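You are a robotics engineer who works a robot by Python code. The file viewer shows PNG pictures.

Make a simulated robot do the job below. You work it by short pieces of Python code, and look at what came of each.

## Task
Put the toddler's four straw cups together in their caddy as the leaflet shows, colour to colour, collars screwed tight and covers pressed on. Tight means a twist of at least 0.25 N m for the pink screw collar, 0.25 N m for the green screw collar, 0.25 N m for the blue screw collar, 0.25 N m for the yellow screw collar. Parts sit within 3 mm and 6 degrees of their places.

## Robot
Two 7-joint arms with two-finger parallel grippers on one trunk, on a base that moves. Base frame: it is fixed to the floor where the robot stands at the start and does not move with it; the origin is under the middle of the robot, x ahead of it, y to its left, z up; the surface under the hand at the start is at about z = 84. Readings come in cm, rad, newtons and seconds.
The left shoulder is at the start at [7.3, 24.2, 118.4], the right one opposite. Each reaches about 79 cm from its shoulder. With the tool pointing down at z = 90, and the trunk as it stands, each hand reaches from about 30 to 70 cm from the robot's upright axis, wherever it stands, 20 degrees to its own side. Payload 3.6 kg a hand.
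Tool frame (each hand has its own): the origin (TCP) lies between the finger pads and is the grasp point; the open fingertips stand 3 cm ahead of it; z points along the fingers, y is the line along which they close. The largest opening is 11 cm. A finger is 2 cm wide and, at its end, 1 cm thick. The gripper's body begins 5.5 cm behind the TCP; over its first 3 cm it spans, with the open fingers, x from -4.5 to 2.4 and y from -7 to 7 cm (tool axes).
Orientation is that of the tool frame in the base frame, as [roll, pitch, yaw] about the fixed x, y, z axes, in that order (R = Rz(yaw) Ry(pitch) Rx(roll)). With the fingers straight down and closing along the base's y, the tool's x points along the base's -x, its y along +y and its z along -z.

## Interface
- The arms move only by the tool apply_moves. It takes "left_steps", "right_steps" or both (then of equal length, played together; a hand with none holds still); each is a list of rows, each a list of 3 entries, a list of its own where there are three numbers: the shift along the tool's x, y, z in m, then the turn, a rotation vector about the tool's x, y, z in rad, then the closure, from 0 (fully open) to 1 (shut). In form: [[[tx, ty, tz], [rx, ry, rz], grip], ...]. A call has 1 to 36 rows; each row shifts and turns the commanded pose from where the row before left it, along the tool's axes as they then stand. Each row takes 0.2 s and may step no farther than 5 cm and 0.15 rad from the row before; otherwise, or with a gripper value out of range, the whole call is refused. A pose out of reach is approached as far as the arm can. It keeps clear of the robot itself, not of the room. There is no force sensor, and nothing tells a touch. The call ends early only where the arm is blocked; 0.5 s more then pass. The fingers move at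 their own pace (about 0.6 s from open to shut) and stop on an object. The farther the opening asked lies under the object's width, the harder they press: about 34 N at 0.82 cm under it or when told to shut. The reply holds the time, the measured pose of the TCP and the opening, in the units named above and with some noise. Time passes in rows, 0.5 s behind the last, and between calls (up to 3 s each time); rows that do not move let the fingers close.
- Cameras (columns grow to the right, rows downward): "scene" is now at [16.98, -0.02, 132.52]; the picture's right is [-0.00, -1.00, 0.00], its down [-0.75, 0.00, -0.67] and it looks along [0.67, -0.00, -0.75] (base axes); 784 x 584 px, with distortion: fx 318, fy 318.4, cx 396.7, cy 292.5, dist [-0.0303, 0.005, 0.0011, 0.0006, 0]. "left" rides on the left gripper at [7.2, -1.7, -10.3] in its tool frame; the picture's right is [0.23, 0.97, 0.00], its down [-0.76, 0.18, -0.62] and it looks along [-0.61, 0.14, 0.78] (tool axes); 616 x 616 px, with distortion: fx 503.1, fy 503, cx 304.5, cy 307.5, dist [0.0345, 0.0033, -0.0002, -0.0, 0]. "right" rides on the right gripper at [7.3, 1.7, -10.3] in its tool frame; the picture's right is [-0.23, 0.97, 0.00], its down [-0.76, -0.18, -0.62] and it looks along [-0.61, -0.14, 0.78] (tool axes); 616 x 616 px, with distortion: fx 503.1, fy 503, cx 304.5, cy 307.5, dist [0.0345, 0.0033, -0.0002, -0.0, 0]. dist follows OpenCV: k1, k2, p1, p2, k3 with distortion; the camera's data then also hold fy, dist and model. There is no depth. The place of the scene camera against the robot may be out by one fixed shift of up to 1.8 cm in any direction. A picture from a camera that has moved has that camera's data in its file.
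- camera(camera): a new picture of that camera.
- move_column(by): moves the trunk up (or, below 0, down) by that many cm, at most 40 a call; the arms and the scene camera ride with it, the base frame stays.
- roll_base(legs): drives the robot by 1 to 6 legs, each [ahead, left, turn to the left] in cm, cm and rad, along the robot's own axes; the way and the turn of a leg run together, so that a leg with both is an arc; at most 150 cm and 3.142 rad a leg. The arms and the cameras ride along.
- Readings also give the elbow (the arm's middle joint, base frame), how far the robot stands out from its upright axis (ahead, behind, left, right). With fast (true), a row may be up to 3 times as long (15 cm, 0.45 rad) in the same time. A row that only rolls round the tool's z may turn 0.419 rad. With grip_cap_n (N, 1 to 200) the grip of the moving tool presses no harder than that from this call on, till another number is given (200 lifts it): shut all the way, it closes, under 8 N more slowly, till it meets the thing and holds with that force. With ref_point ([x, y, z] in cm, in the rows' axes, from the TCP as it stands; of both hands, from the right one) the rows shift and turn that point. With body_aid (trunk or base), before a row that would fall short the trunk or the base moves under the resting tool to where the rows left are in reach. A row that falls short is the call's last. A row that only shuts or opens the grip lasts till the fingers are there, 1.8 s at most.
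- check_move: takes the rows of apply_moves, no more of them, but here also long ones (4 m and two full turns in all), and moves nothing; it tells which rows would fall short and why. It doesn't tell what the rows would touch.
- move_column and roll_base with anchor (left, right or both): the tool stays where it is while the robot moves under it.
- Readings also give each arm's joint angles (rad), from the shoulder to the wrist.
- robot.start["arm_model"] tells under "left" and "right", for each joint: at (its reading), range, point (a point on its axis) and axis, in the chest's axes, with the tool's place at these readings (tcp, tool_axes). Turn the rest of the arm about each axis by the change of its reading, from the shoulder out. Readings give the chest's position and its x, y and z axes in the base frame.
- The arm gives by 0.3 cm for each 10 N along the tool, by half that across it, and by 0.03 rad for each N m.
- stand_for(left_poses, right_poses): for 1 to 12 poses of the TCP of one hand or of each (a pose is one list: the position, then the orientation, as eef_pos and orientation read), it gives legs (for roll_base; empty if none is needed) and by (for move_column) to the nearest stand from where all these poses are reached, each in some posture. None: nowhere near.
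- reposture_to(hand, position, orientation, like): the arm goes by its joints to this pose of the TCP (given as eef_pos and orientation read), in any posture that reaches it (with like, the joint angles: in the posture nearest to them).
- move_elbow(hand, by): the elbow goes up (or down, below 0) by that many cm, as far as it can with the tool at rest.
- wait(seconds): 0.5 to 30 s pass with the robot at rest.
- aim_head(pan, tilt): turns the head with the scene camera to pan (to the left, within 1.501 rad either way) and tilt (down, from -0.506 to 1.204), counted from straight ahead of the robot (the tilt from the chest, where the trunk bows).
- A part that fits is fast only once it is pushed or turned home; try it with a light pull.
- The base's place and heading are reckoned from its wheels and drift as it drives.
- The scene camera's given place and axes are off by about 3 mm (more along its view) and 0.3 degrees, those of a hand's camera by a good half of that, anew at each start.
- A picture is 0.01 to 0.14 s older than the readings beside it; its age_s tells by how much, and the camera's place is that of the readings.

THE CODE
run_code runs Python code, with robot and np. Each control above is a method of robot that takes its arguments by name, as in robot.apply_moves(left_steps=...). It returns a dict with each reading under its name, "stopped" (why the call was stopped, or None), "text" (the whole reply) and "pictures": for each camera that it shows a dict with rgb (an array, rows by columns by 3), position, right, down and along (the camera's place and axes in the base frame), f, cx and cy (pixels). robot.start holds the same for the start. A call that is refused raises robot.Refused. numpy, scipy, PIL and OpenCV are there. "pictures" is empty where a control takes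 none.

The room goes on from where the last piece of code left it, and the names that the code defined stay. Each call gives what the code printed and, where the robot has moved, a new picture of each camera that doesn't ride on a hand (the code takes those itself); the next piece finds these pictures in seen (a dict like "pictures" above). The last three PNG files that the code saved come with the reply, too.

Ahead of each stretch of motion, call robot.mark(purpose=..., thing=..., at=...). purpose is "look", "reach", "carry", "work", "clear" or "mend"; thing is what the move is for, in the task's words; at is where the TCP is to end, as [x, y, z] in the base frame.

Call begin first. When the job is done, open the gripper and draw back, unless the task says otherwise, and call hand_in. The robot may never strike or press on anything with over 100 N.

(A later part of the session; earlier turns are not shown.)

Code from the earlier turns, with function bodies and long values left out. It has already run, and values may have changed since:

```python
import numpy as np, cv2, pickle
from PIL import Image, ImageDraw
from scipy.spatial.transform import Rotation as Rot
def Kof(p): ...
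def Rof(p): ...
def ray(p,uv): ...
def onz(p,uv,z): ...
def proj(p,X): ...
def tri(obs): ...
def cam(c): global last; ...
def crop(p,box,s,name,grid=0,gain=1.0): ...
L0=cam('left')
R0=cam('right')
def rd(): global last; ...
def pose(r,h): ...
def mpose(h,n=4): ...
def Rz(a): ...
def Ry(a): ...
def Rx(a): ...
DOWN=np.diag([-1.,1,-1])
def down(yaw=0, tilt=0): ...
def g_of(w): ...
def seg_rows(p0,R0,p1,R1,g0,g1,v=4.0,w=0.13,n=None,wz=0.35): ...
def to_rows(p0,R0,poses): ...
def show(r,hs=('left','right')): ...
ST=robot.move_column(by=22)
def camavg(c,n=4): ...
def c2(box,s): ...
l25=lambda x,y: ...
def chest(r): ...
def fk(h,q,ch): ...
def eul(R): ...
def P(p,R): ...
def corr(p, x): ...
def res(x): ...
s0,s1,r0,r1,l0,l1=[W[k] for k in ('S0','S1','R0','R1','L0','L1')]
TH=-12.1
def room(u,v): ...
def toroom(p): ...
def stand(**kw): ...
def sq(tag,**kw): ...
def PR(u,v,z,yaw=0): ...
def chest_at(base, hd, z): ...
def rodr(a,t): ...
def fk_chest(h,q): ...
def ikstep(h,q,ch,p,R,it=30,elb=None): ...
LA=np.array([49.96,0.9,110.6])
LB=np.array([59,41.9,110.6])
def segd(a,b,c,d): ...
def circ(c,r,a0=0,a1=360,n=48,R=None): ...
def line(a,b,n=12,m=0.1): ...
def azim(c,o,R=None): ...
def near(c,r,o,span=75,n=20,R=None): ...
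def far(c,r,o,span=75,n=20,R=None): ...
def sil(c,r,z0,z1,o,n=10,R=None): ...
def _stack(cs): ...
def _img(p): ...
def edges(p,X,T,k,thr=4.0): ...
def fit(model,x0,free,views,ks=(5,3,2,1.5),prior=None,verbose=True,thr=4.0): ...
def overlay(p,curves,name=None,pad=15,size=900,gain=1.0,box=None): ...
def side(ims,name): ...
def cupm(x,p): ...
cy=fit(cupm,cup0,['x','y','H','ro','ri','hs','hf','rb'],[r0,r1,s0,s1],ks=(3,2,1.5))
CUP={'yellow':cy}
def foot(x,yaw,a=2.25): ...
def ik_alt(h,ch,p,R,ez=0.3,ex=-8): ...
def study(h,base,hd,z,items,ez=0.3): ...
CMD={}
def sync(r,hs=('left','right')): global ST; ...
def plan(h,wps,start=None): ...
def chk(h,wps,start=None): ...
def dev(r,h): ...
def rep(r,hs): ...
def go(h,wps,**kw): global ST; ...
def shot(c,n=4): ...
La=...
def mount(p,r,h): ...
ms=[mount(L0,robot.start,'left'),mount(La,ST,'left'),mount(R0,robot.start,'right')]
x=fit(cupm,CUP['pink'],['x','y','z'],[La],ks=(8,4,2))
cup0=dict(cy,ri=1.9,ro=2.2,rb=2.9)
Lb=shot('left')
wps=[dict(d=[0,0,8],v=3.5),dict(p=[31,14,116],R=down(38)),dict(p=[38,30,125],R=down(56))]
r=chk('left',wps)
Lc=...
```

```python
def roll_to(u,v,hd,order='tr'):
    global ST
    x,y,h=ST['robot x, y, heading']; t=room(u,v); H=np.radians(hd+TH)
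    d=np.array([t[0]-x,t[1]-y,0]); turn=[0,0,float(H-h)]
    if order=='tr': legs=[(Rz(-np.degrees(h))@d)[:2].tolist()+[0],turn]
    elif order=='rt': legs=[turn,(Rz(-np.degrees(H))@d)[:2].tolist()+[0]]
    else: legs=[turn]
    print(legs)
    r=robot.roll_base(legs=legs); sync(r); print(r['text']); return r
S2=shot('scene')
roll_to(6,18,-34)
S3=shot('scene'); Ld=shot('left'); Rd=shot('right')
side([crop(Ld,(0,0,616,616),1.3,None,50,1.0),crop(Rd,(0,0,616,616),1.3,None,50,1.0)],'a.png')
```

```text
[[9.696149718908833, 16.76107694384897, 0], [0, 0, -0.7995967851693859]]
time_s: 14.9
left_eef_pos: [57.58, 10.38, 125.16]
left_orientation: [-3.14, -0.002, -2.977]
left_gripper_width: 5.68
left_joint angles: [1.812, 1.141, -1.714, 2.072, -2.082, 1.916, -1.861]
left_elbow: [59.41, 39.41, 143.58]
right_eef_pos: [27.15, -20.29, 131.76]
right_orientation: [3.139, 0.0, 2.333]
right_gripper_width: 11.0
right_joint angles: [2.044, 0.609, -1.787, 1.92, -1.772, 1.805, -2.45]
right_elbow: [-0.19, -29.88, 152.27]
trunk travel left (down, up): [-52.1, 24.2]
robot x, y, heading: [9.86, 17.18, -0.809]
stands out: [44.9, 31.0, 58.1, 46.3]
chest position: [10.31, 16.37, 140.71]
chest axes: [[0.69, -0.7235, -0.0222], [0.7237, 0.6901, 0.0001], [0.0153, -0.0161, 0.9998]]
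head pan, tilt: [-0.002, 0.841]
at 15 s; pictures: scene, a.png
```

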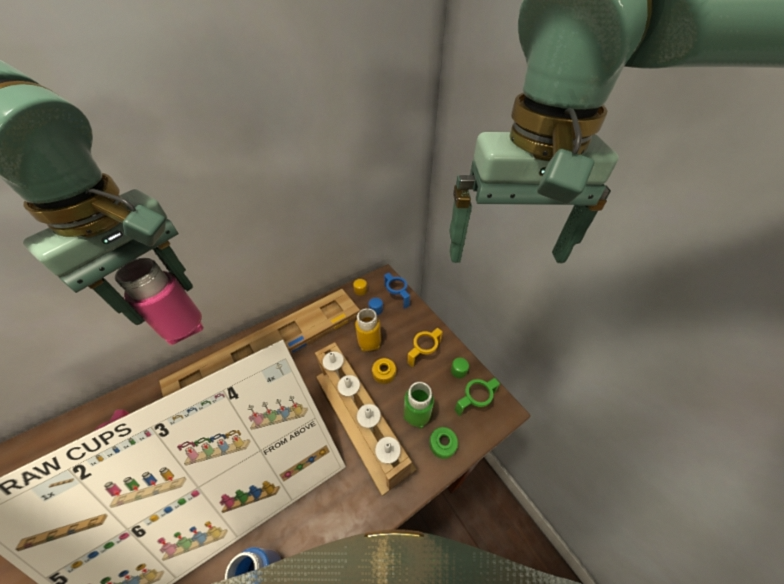

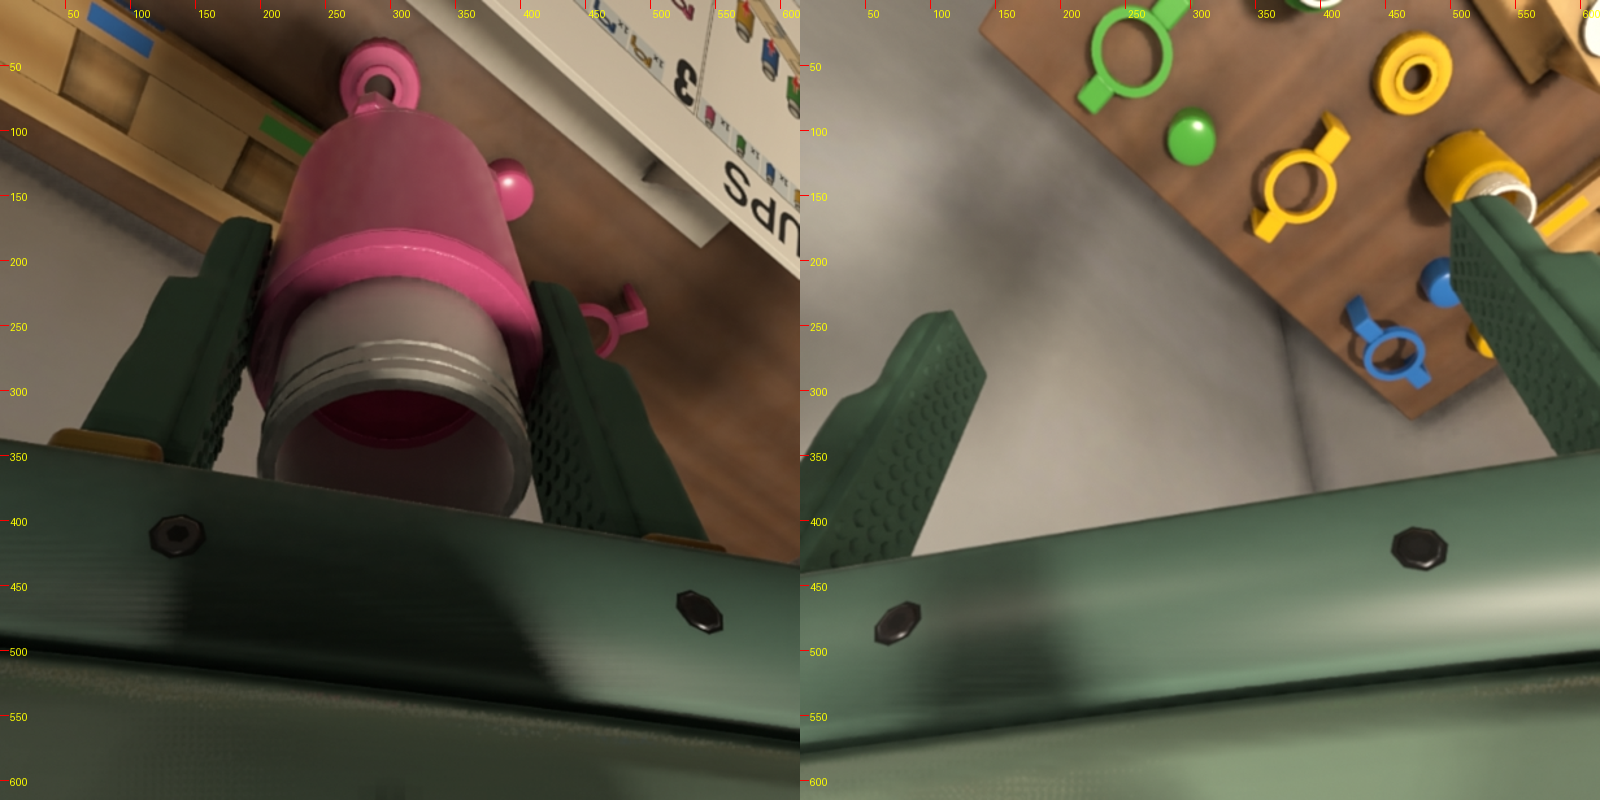

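```python
COLS=['yellow','blue','green','pink']
def cadT(x): return np.array([x['x'],x['y'],x['z']]),Rz(x['yaw'])@Ry(x.get('ry',0))@Rx(x.get('rx',0))
def sock(x,i):
    c,R=cadT(x); return c+R@[0,(i-1.5)*x['pitch'],0]
def rect(c,R,x0,x1,y0,y1,z=0,n=8,sides='0123'):
    Pn=[c+R@np.array(v) for v in ([x0,y0,z],[x1,y0,z],[x1,y1,z],[x0,y1,z])]
    return [line(Pn[i],Pn[(i+1)%4],n,0.15) for i in range(4) if str(i) in sides]
def cadm(x,p):
    c,R=cadT(x); out=[]
    for i in p.get('socks',range(4)):
        out+=rect(sock(x,i),R,-x['a'],x['a'],-x['a'],x['a'])
    for i in p.get('sticks',range(4)):
        out+=rect(sock(x,i),R,x['s0'],x['s1'],-x['sw'],x['sw'],n=5)
    out+=rect(c,R,-x['w'],x['w'],-x['l'],x['l'],n=60,sides='13')+rect(c,R,-x['w'],x['w'],-x['l'],x['l'],n=12,sides='02')
    return out
def polymask(p,polys,base=None):
    m=np.zeros(p['rgb'].shape[:2],np.uint8) if base is None else base.astype(np.uint8).copy()
    for pl in polys: cv2.fillPoly(m,[np.round(np.array(pl)).astype(np.int32)],1)
    return m.astype(bool)
def hullmask(p,X,base=None,grow=2):
    X=np.array(X); z=(X-p['position'])@Rof(p)[:,2]
    m=np.zeros(p['rgb'].shape[:2],np.uint8)
    if (z>0.5).all():
        c=(X-p['position'])@Rof(p); uv=c[:,:2]/c[:,2:]*p['f']+[p['cx'],p['cy']]
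        ins=(np.abs(c[:,:2]/c[:,2:])<1.3).all(1); uv[ins]=proj(p,X[ins]) if ins.any() else uv[ins]
        cv2.fillConvexPoly(m,cv2.convexHull(np.round(np.clip(uv,-5000,5000)).astype(np.int32)),1)
        if grow: m=cv2.dilate(m,np.ones((2*grow+1,2*grow+1),np.uint8))
    return m.astype(bool) if base is None else (base|m.astype(bool))
def cyl(c,r,z0,z1,R=None):
    RR=np.eye(3) if R is None else R
    return np.vstack([circ(np.array(c)+RR@[0,0,z],r,n=24,R=R)[0] for z in (z0,z1)])
def greenmask(p,grow=3):
    f=cv2.GaussianBlur(p['rgb'].astype(np.float32),(0,0),1.2); r,g,b=f[...,0],f[...,1],f[...,2]
    m=(g>r*1.0)&(g>=b*0.98)&(g<r*1.55+4)&(g<b*1.6+6)
    m=cv2.morphologyEx(m.astype(np.uint8),cv2.MORPH_OPEN,np.ones((5,5),np.uint8))
    m=cv2.morphologyEx(m,cv2.MORPH_CLOSE,np.ones((9,9),np.uint8))
    return cv2.dilate(m,np.ones((2*grow+1,2*grow+1),np.uint8)).astype(bool)
def bodymask(c):
    pl=[(0,332),(616,428),(616,616),(0,616)] if c=='left' else [(0,436),(616,342),(616,616),(0,616)]
    m=np.zeros((616,616),np.uint8); cv2.fillPoly(m,[np.array(pl,np.int32)],1); return m.astype(bool)
LEAF=np.array([LA,LB,[36.3,4.0,84.2],[44.2,45.1,84.2]])
r1['mask']=hullmask(r1,cyl([cy['x'],cy['y'],84.2],2.95,0,11.5),greenmask(r1)|bodymask('right'))
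l1['mask']=hullmask(l1,LEAF,greenmask(l1)|bodymask('left'))
S2['mask']=hullmask(S2,cyl([cy['x'],cy['y'],84.2],2.95,0,11.5),hullmask(S2,LEAF))
cad0=dict(x=69.75,y=-0.05,z=86.85,yaw=-9.8,pitch=12.0,a=2.38,w=4.85,l=24,s0=-4.5,s1=-3.2,sw=2.0)
cad=fit(cadm,cad0,['x','y','z','yaw','pitch','a','w','l','s0','s1','sw'],[r1,l1,S2],ks=(4,3,2,1.5))
im=[overlay(p,cadm(cad,p),size=1300) for p in (r1,l1,S2)]
o=Image.new('RGB',(1300,sum(i.height for i in im)));y=0
for i in im:o.paste(i,(0,y));y+=i.height
o.save('a.png')
```

```text
x=69.819(±0.03) y=-0.113(±0.01) z=86.761(±0.05) yaw=-9.827(±0.04) pitch=11.995(±0.01) a=2.394(±0.01) w=4.810(±0.01) l=24.020(±0.02) s0=-4.798(±0.03) s1=-3.181(±0.02) sw=1.982(±0.02) | n=506 med=0.12 in=1.00
at 15 s; pictures: a.png
```

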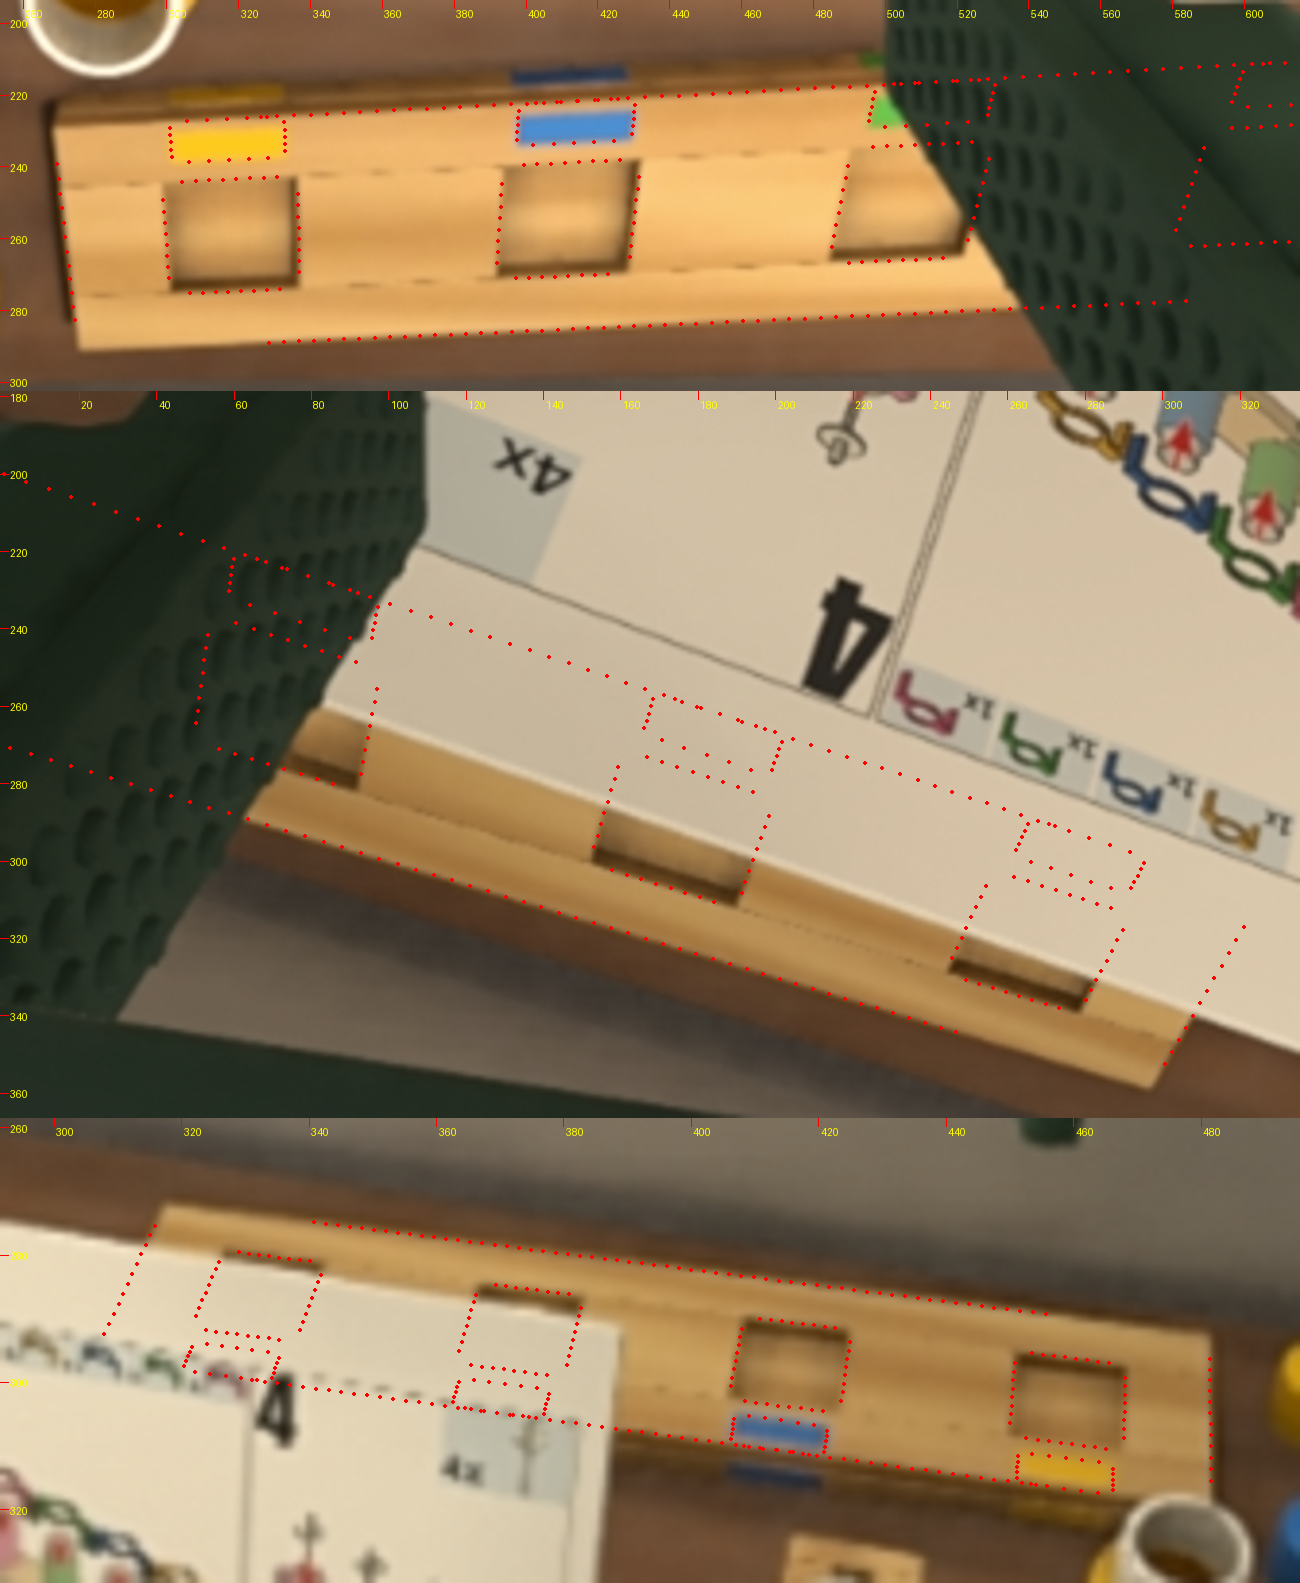

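```python
cad.update(s0=-4.4,s1=-3.2,a=2.4,w=4.8,l=24.0,pitch=12.0,sw=2.0); CADW=dict(cad)
def cadm(x,p):
    c,R=cadT(x); out=[]
    for i in p.get('socks',range(4)):
        out+=rect(sock(x,i),R,-x['a'],x['a'],-x['a'],x['a'])
    for i in p.get('sticks',range(4)):
        out+=rect(sock(x,i),R,x['s0'],x['s1'],-x['sw'],x['sw'],n=5)
    Pn=[c+R@np.array(v) for v in ([-x['w'],-x['l'],0],[x['w'],-x['l'],0],[x['w'],x['l'],0],[-x['w'],x['l'],0])]
    out+=[line(Pn[0],Pn[1],10),line(Pn[2],Pn[3],10),line(Pn[1],Pn[2],60,.02),line(Pn[3],Pn[0],60,.02)]
    return out
# the tool's pose as the hand camera's own place gives it
MNT={'left':(np.array([7.27,-1.75,-10.45]),None),'right':(np.array([7.27,1.72,-10.3]),None)}
def nomR(h):
    s=1 if h=='left' else -1
    R=np.array([[.2272*s,.9738,0],[-.7618,.1778*s,-.6229],[-.6066,.1415*s,.7823]]).T
    U,_,Vt=np.linalg.svd(R); return U@Vt
def camtool(p):
    h=p['cam']; R=Rof(p['raw'])@nomR(h).T; return np.array(p['raw']['position'])-R@MNT[h][0],R
def intool(p):
    # the same picture with the camera placed in a frame at the TCP, z up (x,y as for a hand at yaw 0)
    t,R=camtool(p); F=R@DOWN.T; q={k:v for k,v in p.items()}
    q['position']=F.T@(p['position']-t)
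    for k in ('right','down','along'): q[k]=F.T@p[k]
    return q
for p in (La,Lb,Lc,Ld):
    t,R=camtool(p); print(t,p['meas'][0]-t,Rot.from_matrix(p['meas'][1]@R.T).as_rotvec(),'cmd',p['cmd'][0]-t,Rot.from_matrix(p['cmd'][1]@R.T).as_rotvec())
def hcupm(x,p):
    o=p['position']; R=Rx(x.get('rx',0))@Ry(x.get('ry',0)); c=np.array([x['x'],x['y'],x['z']]); Z=lambda h:c+R@[0,0,h]
    return [circ(Z(x['H']),x['ri'],R=R),near(Z(x['hs']),x['ro'],o,65,R=R),near(Z(x['hf']),x['rb'],o,62,30,R=R)]+sil(c,x['rb'],x['hf']+.8,x['hs']-2.8,o,R=R)+sil(c,x['ro'],x['hs']+.6,x['H']-1.0,o,R=R)
Tb,Tc=intool(Lb),intool(Lc)
for T in (Tb,Tc): T['mask']=bodymask('left')
hb=fit(hcupm,dict(cup0,x=0,y=0,z=-8.5),['x','y','z'],[Tb],ks=(10,6,3,2))
hc=fit(hcupm,hb,['x','y','z','hs','hf','ri','ro'],[Tc],ks=(6,3,2))
side([overlay(Tc,hcupm(hc,Tc),size=900,gain=1.3),crop(Lc,(255,55,315,115),10,None,10),crop(Lc,(355,110,405,170),10,None,10)],'a.png')
```

```text
[ 28.756   9.069 103.211] [ 0.024  0.141 -0.041] [-0.001  0.002  0.   ] cmd [ 0.003 -0.11  -0.211] [-0.003  0.003 -0.001]
[28.945  8.881 92.77 ] [-0.135 -0.091 -0.04 ] [-0.002  0.001  0.001] cmd [-0.045 -0.161 -0.17 ] [-0.004  0.     0.   ]
[ 37.867  30.215 125.165] [-0.037 -0.135 -0.015] [-0.    -0.001  0.001] cmd [ 0.133 -0.215 -0.165] [0.002 0.    0.003]
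[ 57.545  10.391 125.119] [ 0.035 -0.011  0.041] [ 0.001  0.001 -0.002] cmd [ 0.035 -0.011  0.041] [ 0.001  0.001 -0.002]
x=-0.047(±0.01) y=-0.124(±0.00) z=-8.342(±0.01) | n=113 med=0.60 in=0.73
x=0.085(±0.01) y=-0.081(±0.01) z=-8.491(±0.02) hs=8.603(±0.01) hf=0.684(±0.06) ri=1.915(±0.01) ro=2.227(±0.01) | n=113 med=0.29 in=0.86
at 15 s; pictures: a.png
```

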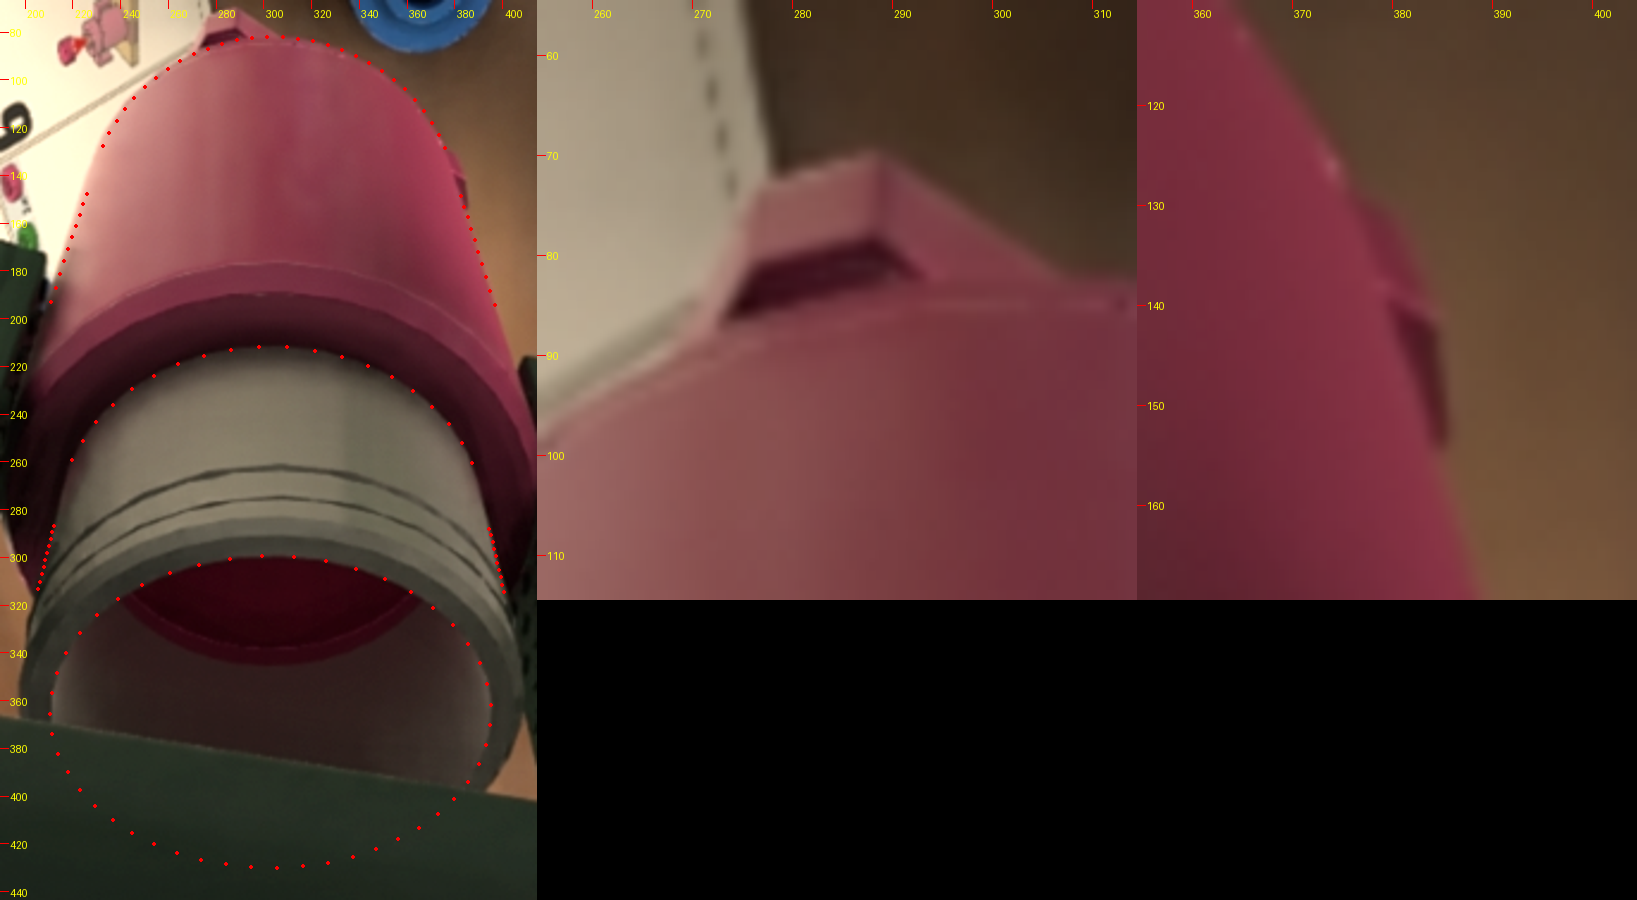

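```python
def lugang(T,x,pts,h):
    out=[]
    for uv in pts:
        q=onz(T,uv,x['z']+h)-[x['x'],x['y'],0]; out.append((np.hypot(q[0],q[1]),np.degrees(np.arctan2(q[1],q[0]))))
    return np.array(out)
print(lugang(Tc,hc,[(274.5,81),(288.3,78.3),(384.2,141.5),(385.2,154)],1.0))
print(lugang(Tc,hc,[(276.3,73.5),(288.3,69.8),(306,82),(380,130.5)],0.0))
def heldmask(p,x,r,h0,h1,base=None):
    t,R=camtool(p); F=R@DOWN.T
    return hullmask(p,t+cyl([x['x'],x['y'],x['z']],r,h0,h1)@F.T,base,3)
Ld['mask']=heldmask(Ld,hc,3.15,0,11.5,greenmask(Ld)|bodymask('left')); Ld['sticks']=[1,2]
cadL=fit(cadm,cad,['x','y','z','yaw'],[Ld],ks=(10,6,3,2))
S3['mask']=hullmask(S3,cyl([cy['x'],cy['y'],84.2],2.95,0,11.5),hullmask(S3,LEAF,grow=4))
cadS=fit(cadm,cadL,['x','y','yaw'],[S3],ks=(4,3,2))
side([overlay(Ld,cadm(cadL,Ld),size=900,gain=1.3),overlay(S3,cadm(cadS,S3),size=900)],'a.png')
print('pink collar',onz(Ld,(291,66),86.9),'cover',onz(Ld,(394,148),87.5))
```

```text
[[   3.167 -148.802]
 [   3.138 -157.278]
 [   3.028  122.361]
 [   2.992  113.55 ]]
[[   3.147 -148.953]
 [   3.161 -156.862]
 [   2.723 -168.198]
 [   3.004  123.339]]
x=69.805(±0.02) y=-0.819(±0.02) z=86.908(±0.05) yaw=-10.134(±0.06) | n=124 med=0.12 in=1.00
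x=69.817(±0.02) y=-0.482(±0.02) yaw=-10.442(±0.06) | n=212 med=0.10 in=0.98
pink collar [61.501 10.498 86.9  ] cover [64.278 22.351 87.5  ]
at 15 s; pictures: a.png
```

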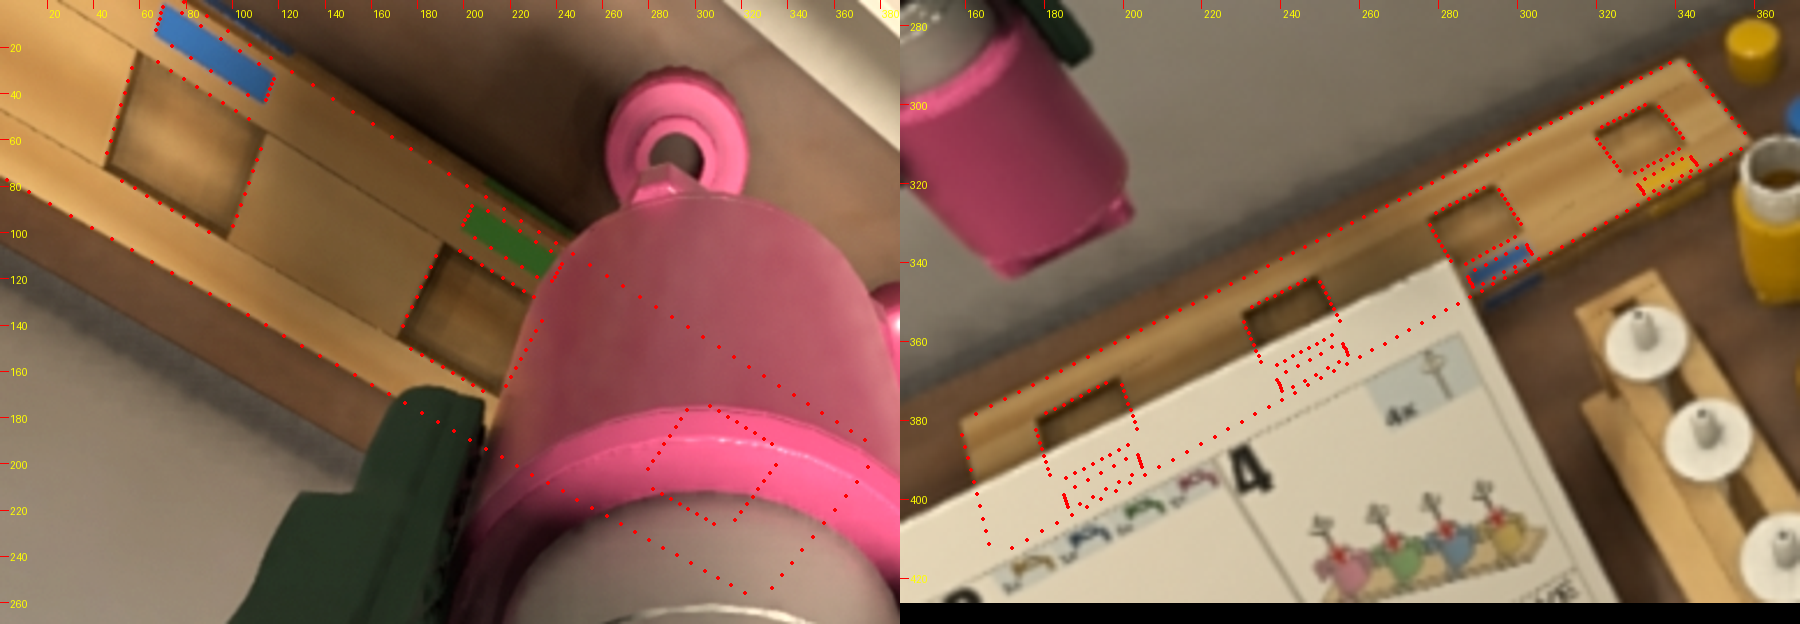

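```python
s_=sock(cadL,3); print(s_)
R_=down(-10.2+17.5); off=Rz(7.3)@np.array([0.03,-0.13,0])
tgt=s_-off; tgt[2]=86.85+1.0+8.45
wps=[dict(p=[tgt[0]-1,tgt[1]-.3,112],R=R_),dict(p=[tgt[0],tgt[1],102]),dict(p=tgt,v=2.5)]
r=chk('left',wps)
if 'short' not in r['text']:
    go('left',wps)
    Le=shot('left'); t,R=camtool(Le); print(t,t-CMD['left'][0],Rot.from_matrix(R@CMD['left'][1].T).as_rotvec())
    crop(Le,(0,0,616,420),2.5,'a.png',50,1.3)
```

```text
[72.972 16.901 86.908]
12 rows: every row is in reach
t 18.3 stopped None chest [10.32, 16.4, 140.71]
  left [72.94, 17.23, 96.29] dev [ 0.014  0.204 -0.01 ] [0.003 0.001 0.003] w 5.68 q [1.161, 0.997, -1.777, 1.211, -1.909, 1.122, -2.255] elb [50. 48.] 131.97
[73.084 17.318 96.273] [ 0.158  0.292 -0.027] [0.002 0.    0.004]
at 18 s; pictures: scene, a.png
```

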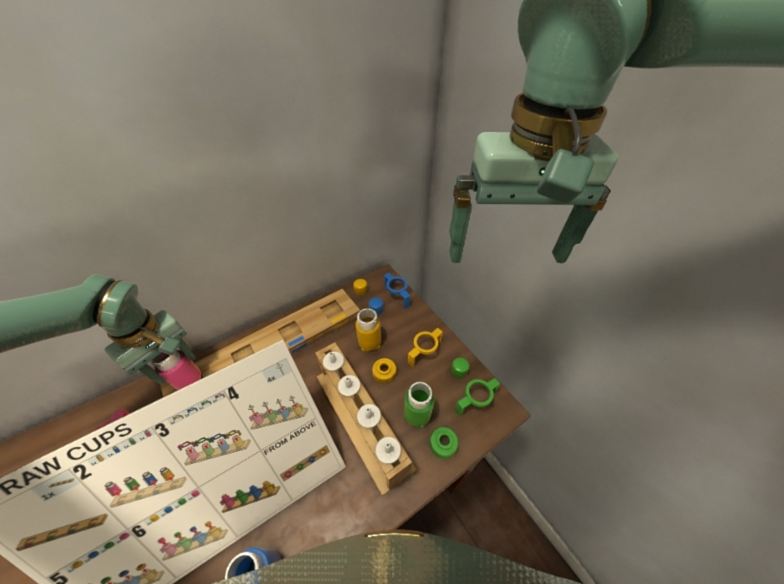

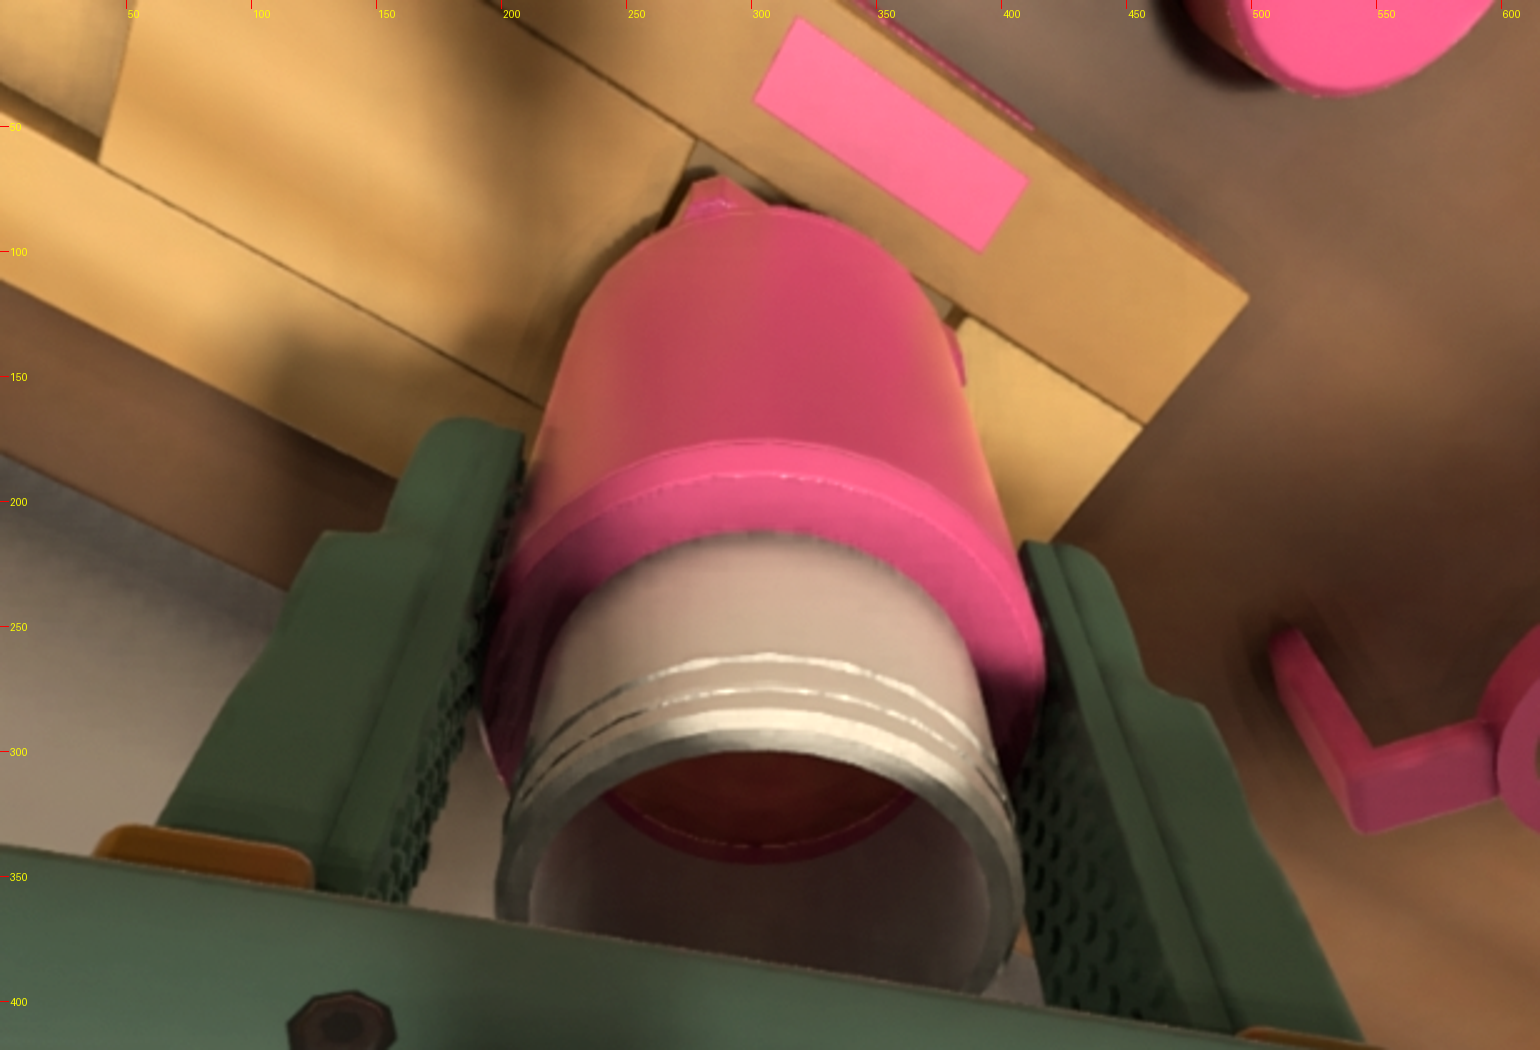

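```python
def cadm2(x,p):
    c,R=cadT(x); out=[]
    for i in p.get('socks',range(4)): out+=rect(sock(x,i),R,-x['a'],x['a'],-x['a'],x['a'],n=14)
    for i in p.get('sticks',range(4)): out+=rect(sock(x,i),R,x['s0'],x['s1'],-x['sw'],x['sw'],n=12)
    Pn=[c+R@np.array(v) for v in ([-x['w'],-x['l'],0],[x['w'],-x['l'],0],[x['w'],x['l'],0],[-x['w'],x['l'],0])]
    out+=[line(Pn[0],Pn[1],20),line(Pn[2],Pn[3],20),line(Pn[1],Pn[2],80,.02)]
    return out
def front(model):
    # keep only points in front of the camera and inside a sane field of view
    return model
_proj=proj
def proj(p,X):
    X=np.array(X,float).reshape(-1,3); c=(X-np.array(p['position']))@Rof(p)
    z=np.maximum(c[:,2],1e-3); xn=np.clip(c[:,0]/z,-3,3); yn=np.clip(c[:,1]/z,-3,3); r2=xn*xn+yn*yn; k1,k2,p1,p2,k3=p['dist']
    f=1+k1*r2+k2*r2*r2
    return np.c_[(xn*f+2*p1*xn*yn+p2*(r2+2*xn*xn))*p['f']+p['cx'],(yn*f+p1*(r2+2*yn*yn)+2*p2*xn*yn)*p['fy']+p['cy']]
Le['mask']=heldmask(Le,hc,3.15,0,11.5,greenmask(Le)|bodymask('left')); Le['sticks']=[3]; Le['socks']=[2,3]
cadE=fit(cadm2,cadL,['x','y','z','yaw'],[Le],ks=(12,6,3,2))
cadE2=fit(cadm2,cadE,['x','y','z','yaw','rx','ry'][:4]+['s0','s1','sw','a'],[Le],ks=(3,2))
print(sock(cadE,3),sock(cadE2,3))
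overlay(Le,cadm2(cadE,Le),'a.png',size=1400,box=(0,0,616,260))
crop(Le,(250,45,400,165),9,'b.png',10)
```

```text
x=69.982(±0.02) y=-0.529(±0.00) z=86.767(±0.01) yaw=-10.116(±0.05) | n=78 med=0.32 in=1.00
x=69.988(±0.04) y=-0.527(±0.01) z=86.720(±0.03) yaw=-10.303(±0.15) s0=-4.453(±0.02) s1=-3.278(±0.02) sw=1.995(±0.01) a=2.382(±0.02) | n=78 med=0.11 in=1.00
[73.144 17.191 86.767] [73.207 17.183 86.72 ]
at 18 s; pictures: a.png, b.png
```

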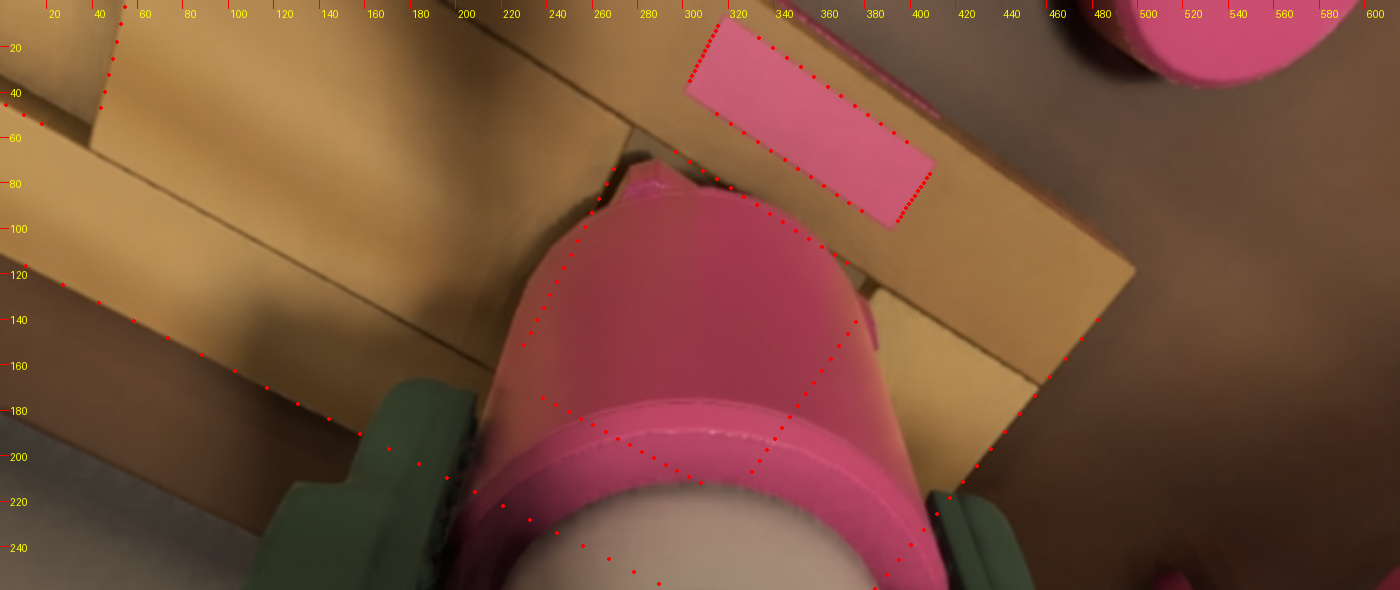

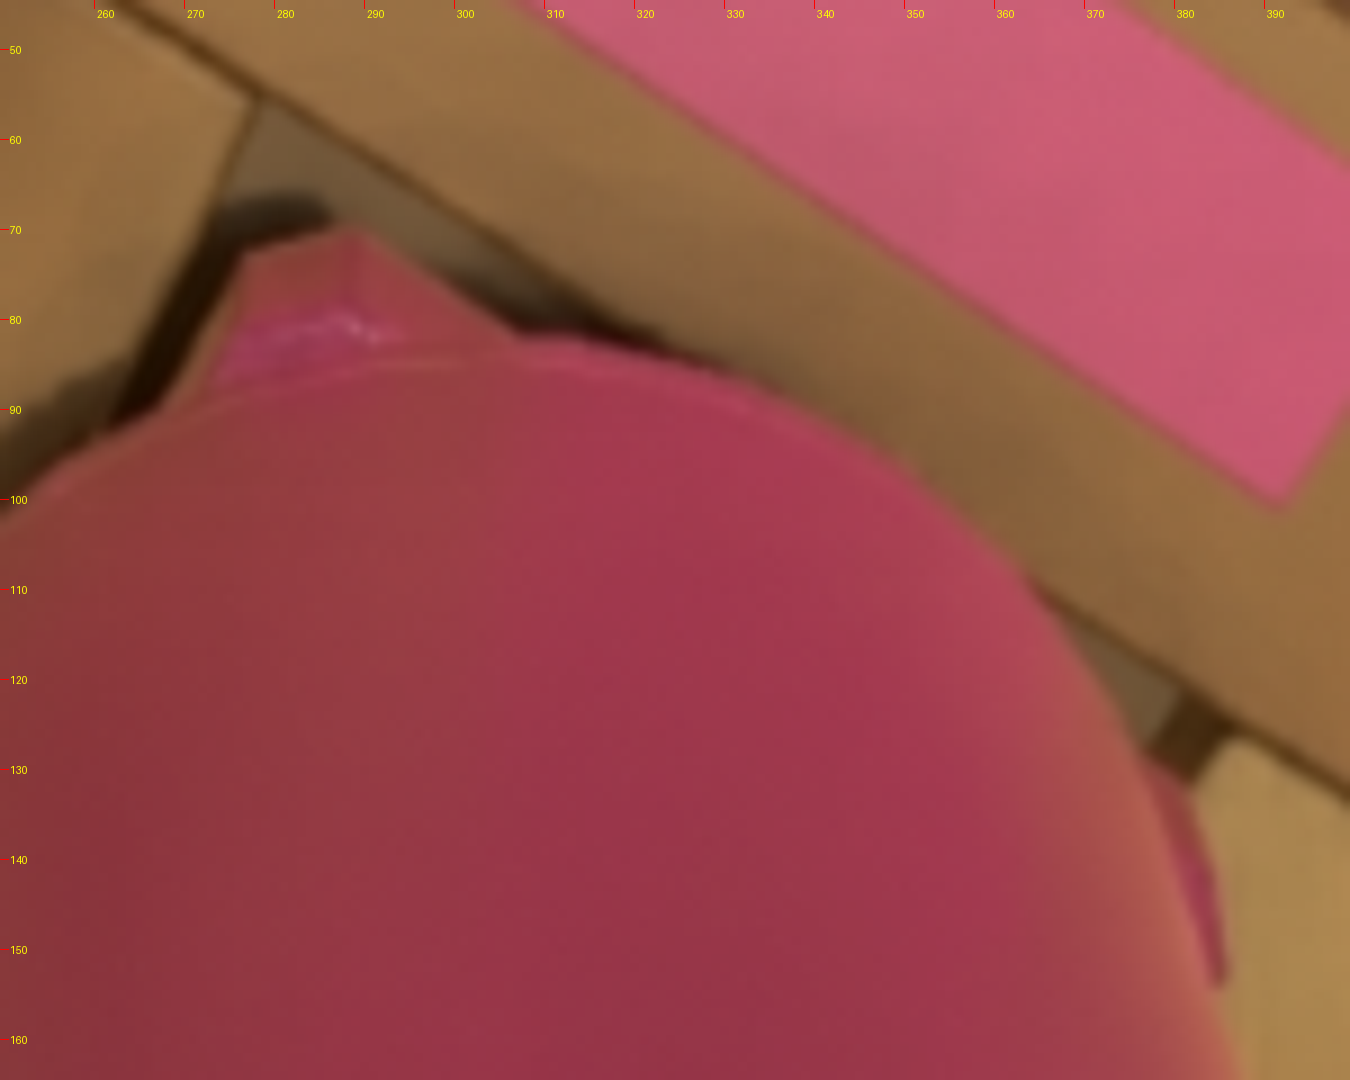

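```python
def incad(x,i,X): 
    c,R=cadT(x); return (np.array(X)-sock(x,i))@R
t,R=camtool(Le); zb=t[2]+hc['z']
for x in (cadE,cadE2):
    print(incad(x,3,onz(Le,[(288.5,69.8),(307,81.5),(276.3,72.5),(268,89),(377,128.5),(381.3,131.5)],zb)))
    print('top',incad(x,3,onz(Le,[(384.2,141.5),(385.4,154)],zb+1.0)))
print('socket corners',incad(cadE2,3,onz(Le,[(278.3,55.3),(387,125.5)],cadE2['z'])),'floor',[incad(cadE2,3,onz(Le,(381.5,121.5),z)) for z in (85.7,85.9)])
```

```text
[[-2.377 -1.983  1.014]
 [-2.383 -1.241  1.014]
 [-2.086 -2.304  1.014]
 [-1.464 -2.297  1.014]
 [-2.318  1.829  1.014]
 [-2.31   2.032  1.014]]
top [[-2.3    2.022  2.014]
 [-1.954  2.333  2.014]]
[[-2.435 -1.995  1.062]
 [-2.443 -1.252  1.062]
 [-2.142 -2.314  1.062]
 [-1.52  -2.305  1.062]
 [-2.388  1.818  1.062]
 [-2.38   2.021  1.062]]
top [[-2.371  2.011  2.062]
 [-2.026  2.323  2.062]]
socket corners [[-2.425 -2.441  0.   ]
 [-2.444  2.403  0.   ]] floor [array([-2.246,  2.433, -1.02 ]), array([-2.288,  2.373, -0.82 ])]
at 18 s; pictures: none, as the robot has not moved
```

```python
p,R=CMD['left']
go('left',[dict(d=Rz(-10.2)@[0.05,-0.02,-0.6],R=Rz(0.7)@R,n=2),dict(d=[0,0,-1.3],n=3)])
Lf=shot('left'); t,R=camtool(Lf); print(t,t-CMD['left'][0],Rot.from_matrix(R@CMD['left'][1].T).as_rotvec())
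Lf['mask']=heldmask(Lf,hc,3.15,0,11.5,greenmask(Lf)|bodymask('left')); Lf['sticks']=[3]; Lf['socks']=[2]
cadF=fit(cadm2,cadE2,['x','y','z','yaw'],[Lf],ks=(8,4,2)); print(sock(cadF,3))
Tf=intool(Lf);Tf['mask']=bodymask('left'); hf_=fit(hcupm,hc,['x','y','z'],[Tf],ks=(6,3,2))
print('cup bottom rel caddy top',t[2]+hf_['z']-cadF['z'])
crop(Lf,(150,20,480,240),4.5,'a.png',20,1.2)
```

```text
t 19.5 stopped None chest [10.33, 16.4, 140.71]
  left [73.01, 17.04, 94.42] dev [0.039 0.043 0.02 ] [ 0.003  0.    -0.   ] w 5.68 q [1.119, 0.956, -1.768, 1.145, -1.887, 1.089, -2.264] elb [50. 47.] 131.08
[72.994 17.211 94.418] [0.023 0.213 0.018] [ 0.004  0.    -0.   ]
x=69.823(±0.02) y=-0.559(±0.00) z=86.618(±0.01) yaw=-10.464(±0.05) | n=66 med=0.13 in=1.00
[73.092 17.141 86.618]
x=0.083(±0.01) y=-0.077(±0.00) z=-8.497(±0.01) | n=102 med=0.26 in=0.89
cup bottom rel caddy top -0.6964264458685392
at 19 s; pictures: scene, a.png
```

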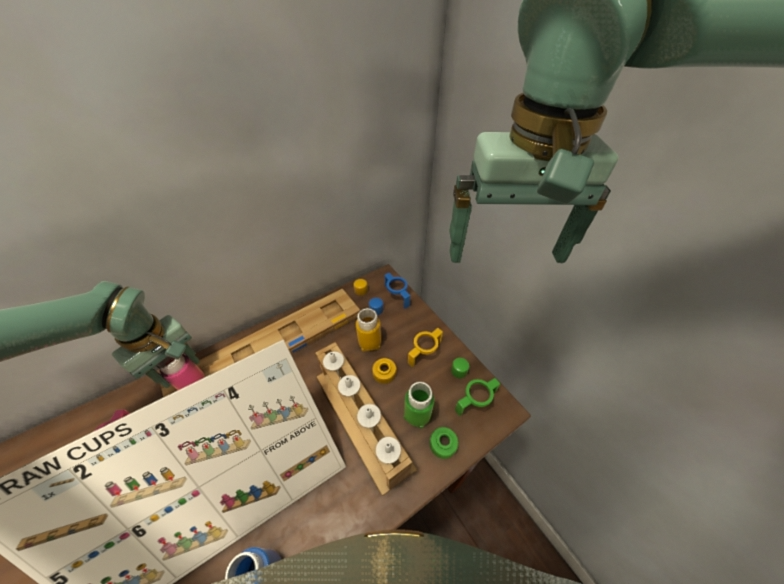

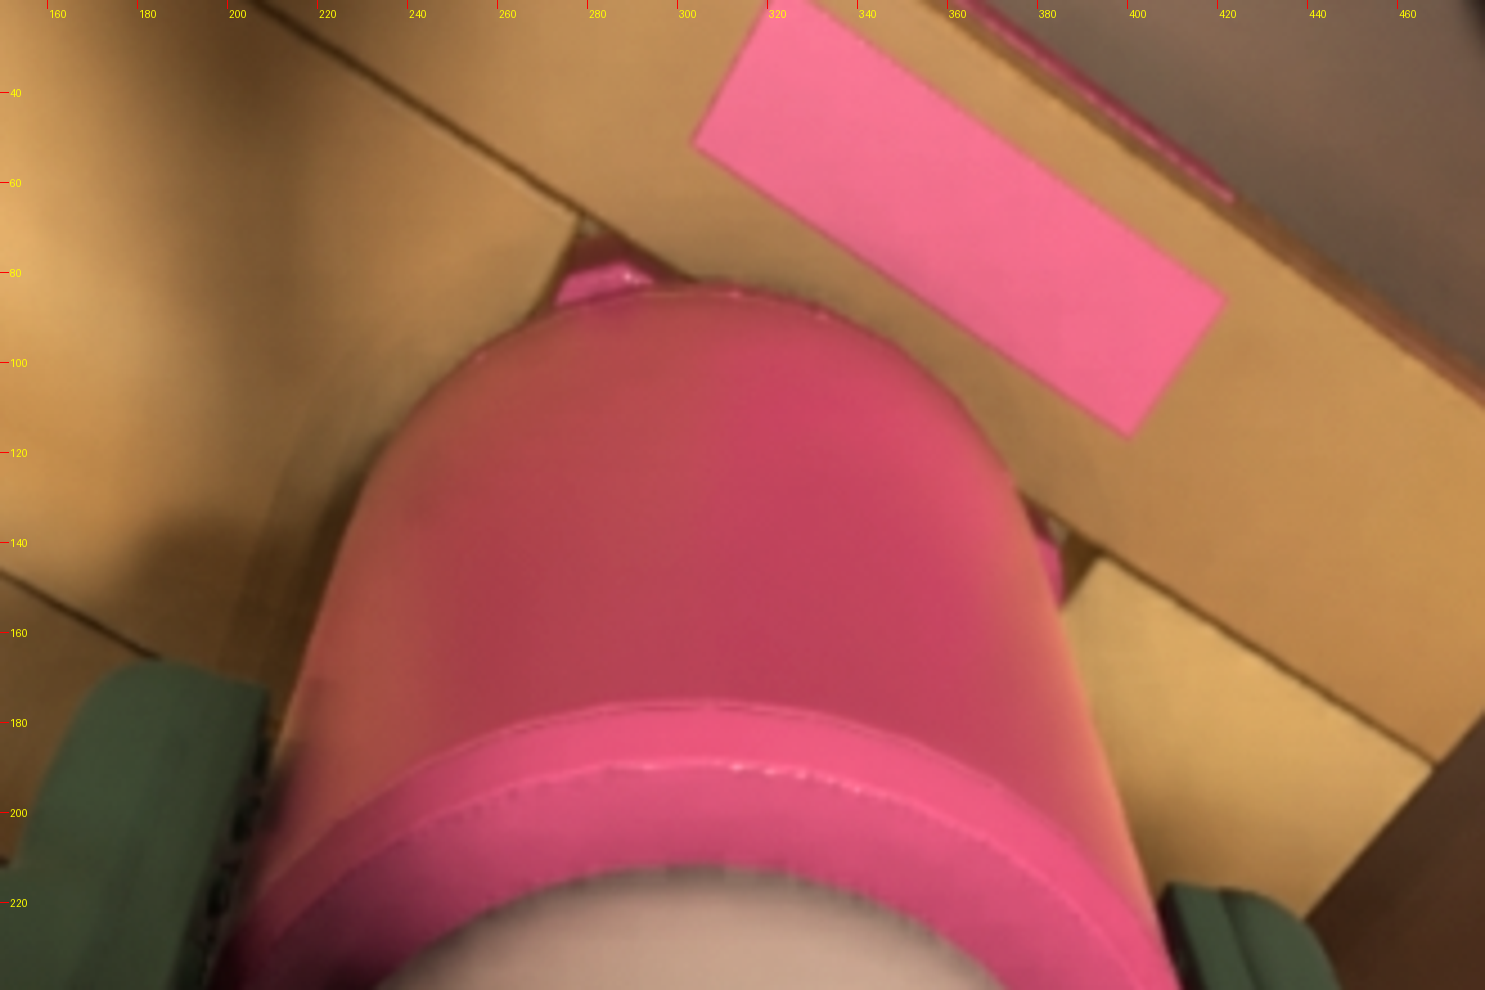

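```python
go('left',[dict(d=[0,0,-0.5],n=2)])
Lf=shot('left'); t,R=camtool(Lf); print(t,t-CMD['left'][0],Rot.from_matrix(R@CMD['left'][1].T).as_rotvec())
Lf['mask']=heldmask(Lf,hc,3.15,0,11.5,greenmask(Lf)|bodymask('left')); Lf['sticks']=[3]; Lf['socks']=[2]
cadF=fit(cadm2,cadF,['x','y','z','yaw'],[Lf],ks=(8,4,2)); print(sock(cadF,3))
Tf=intool(Lf);Tf['mask']=bodymask('left'); hf_=fit(hcupm,hc,['x','y','z'],[Tf],ks=(6,3,2))
print('cup bottom rel caddy top',t[2]+hf_['z']-cadF['z'])
crop(Lf,(150,20,480,240),4.5,'a.png',20,1.2)
```

```text
t 20.1 stopped None chest [10.1, 16.52, 140.74]
  left [72.99, 17.03, 94.41] dev [0.019 0.033 0.51 ] [ 0.004 -0.002 -0.   ] w 5.68 q [1.115, 0.949, -1.766, 1.134, -1.887, 1.087, -2.265] elb [50. 47.] 130.59
[73.088 17.219 94.392] [0.116 0.221 0.492] [ 0.004 -0.004  0.002]
x=69.960(±0.02) y=-0.540(±0.00) z=86.672(±0.01) yaw=-10.410(±0.05) | n=66 med=0.11 in=1.00
[73.212 17.164 86.672]
x=0.078(±0.01) y=-0.078(±0.00) z=-8.490(±0.01) | n=102 med=0.27 in=0.87
cup bottom rel caddy top -0.769199652073425
at 20 s; pictures: scene, a.png
```

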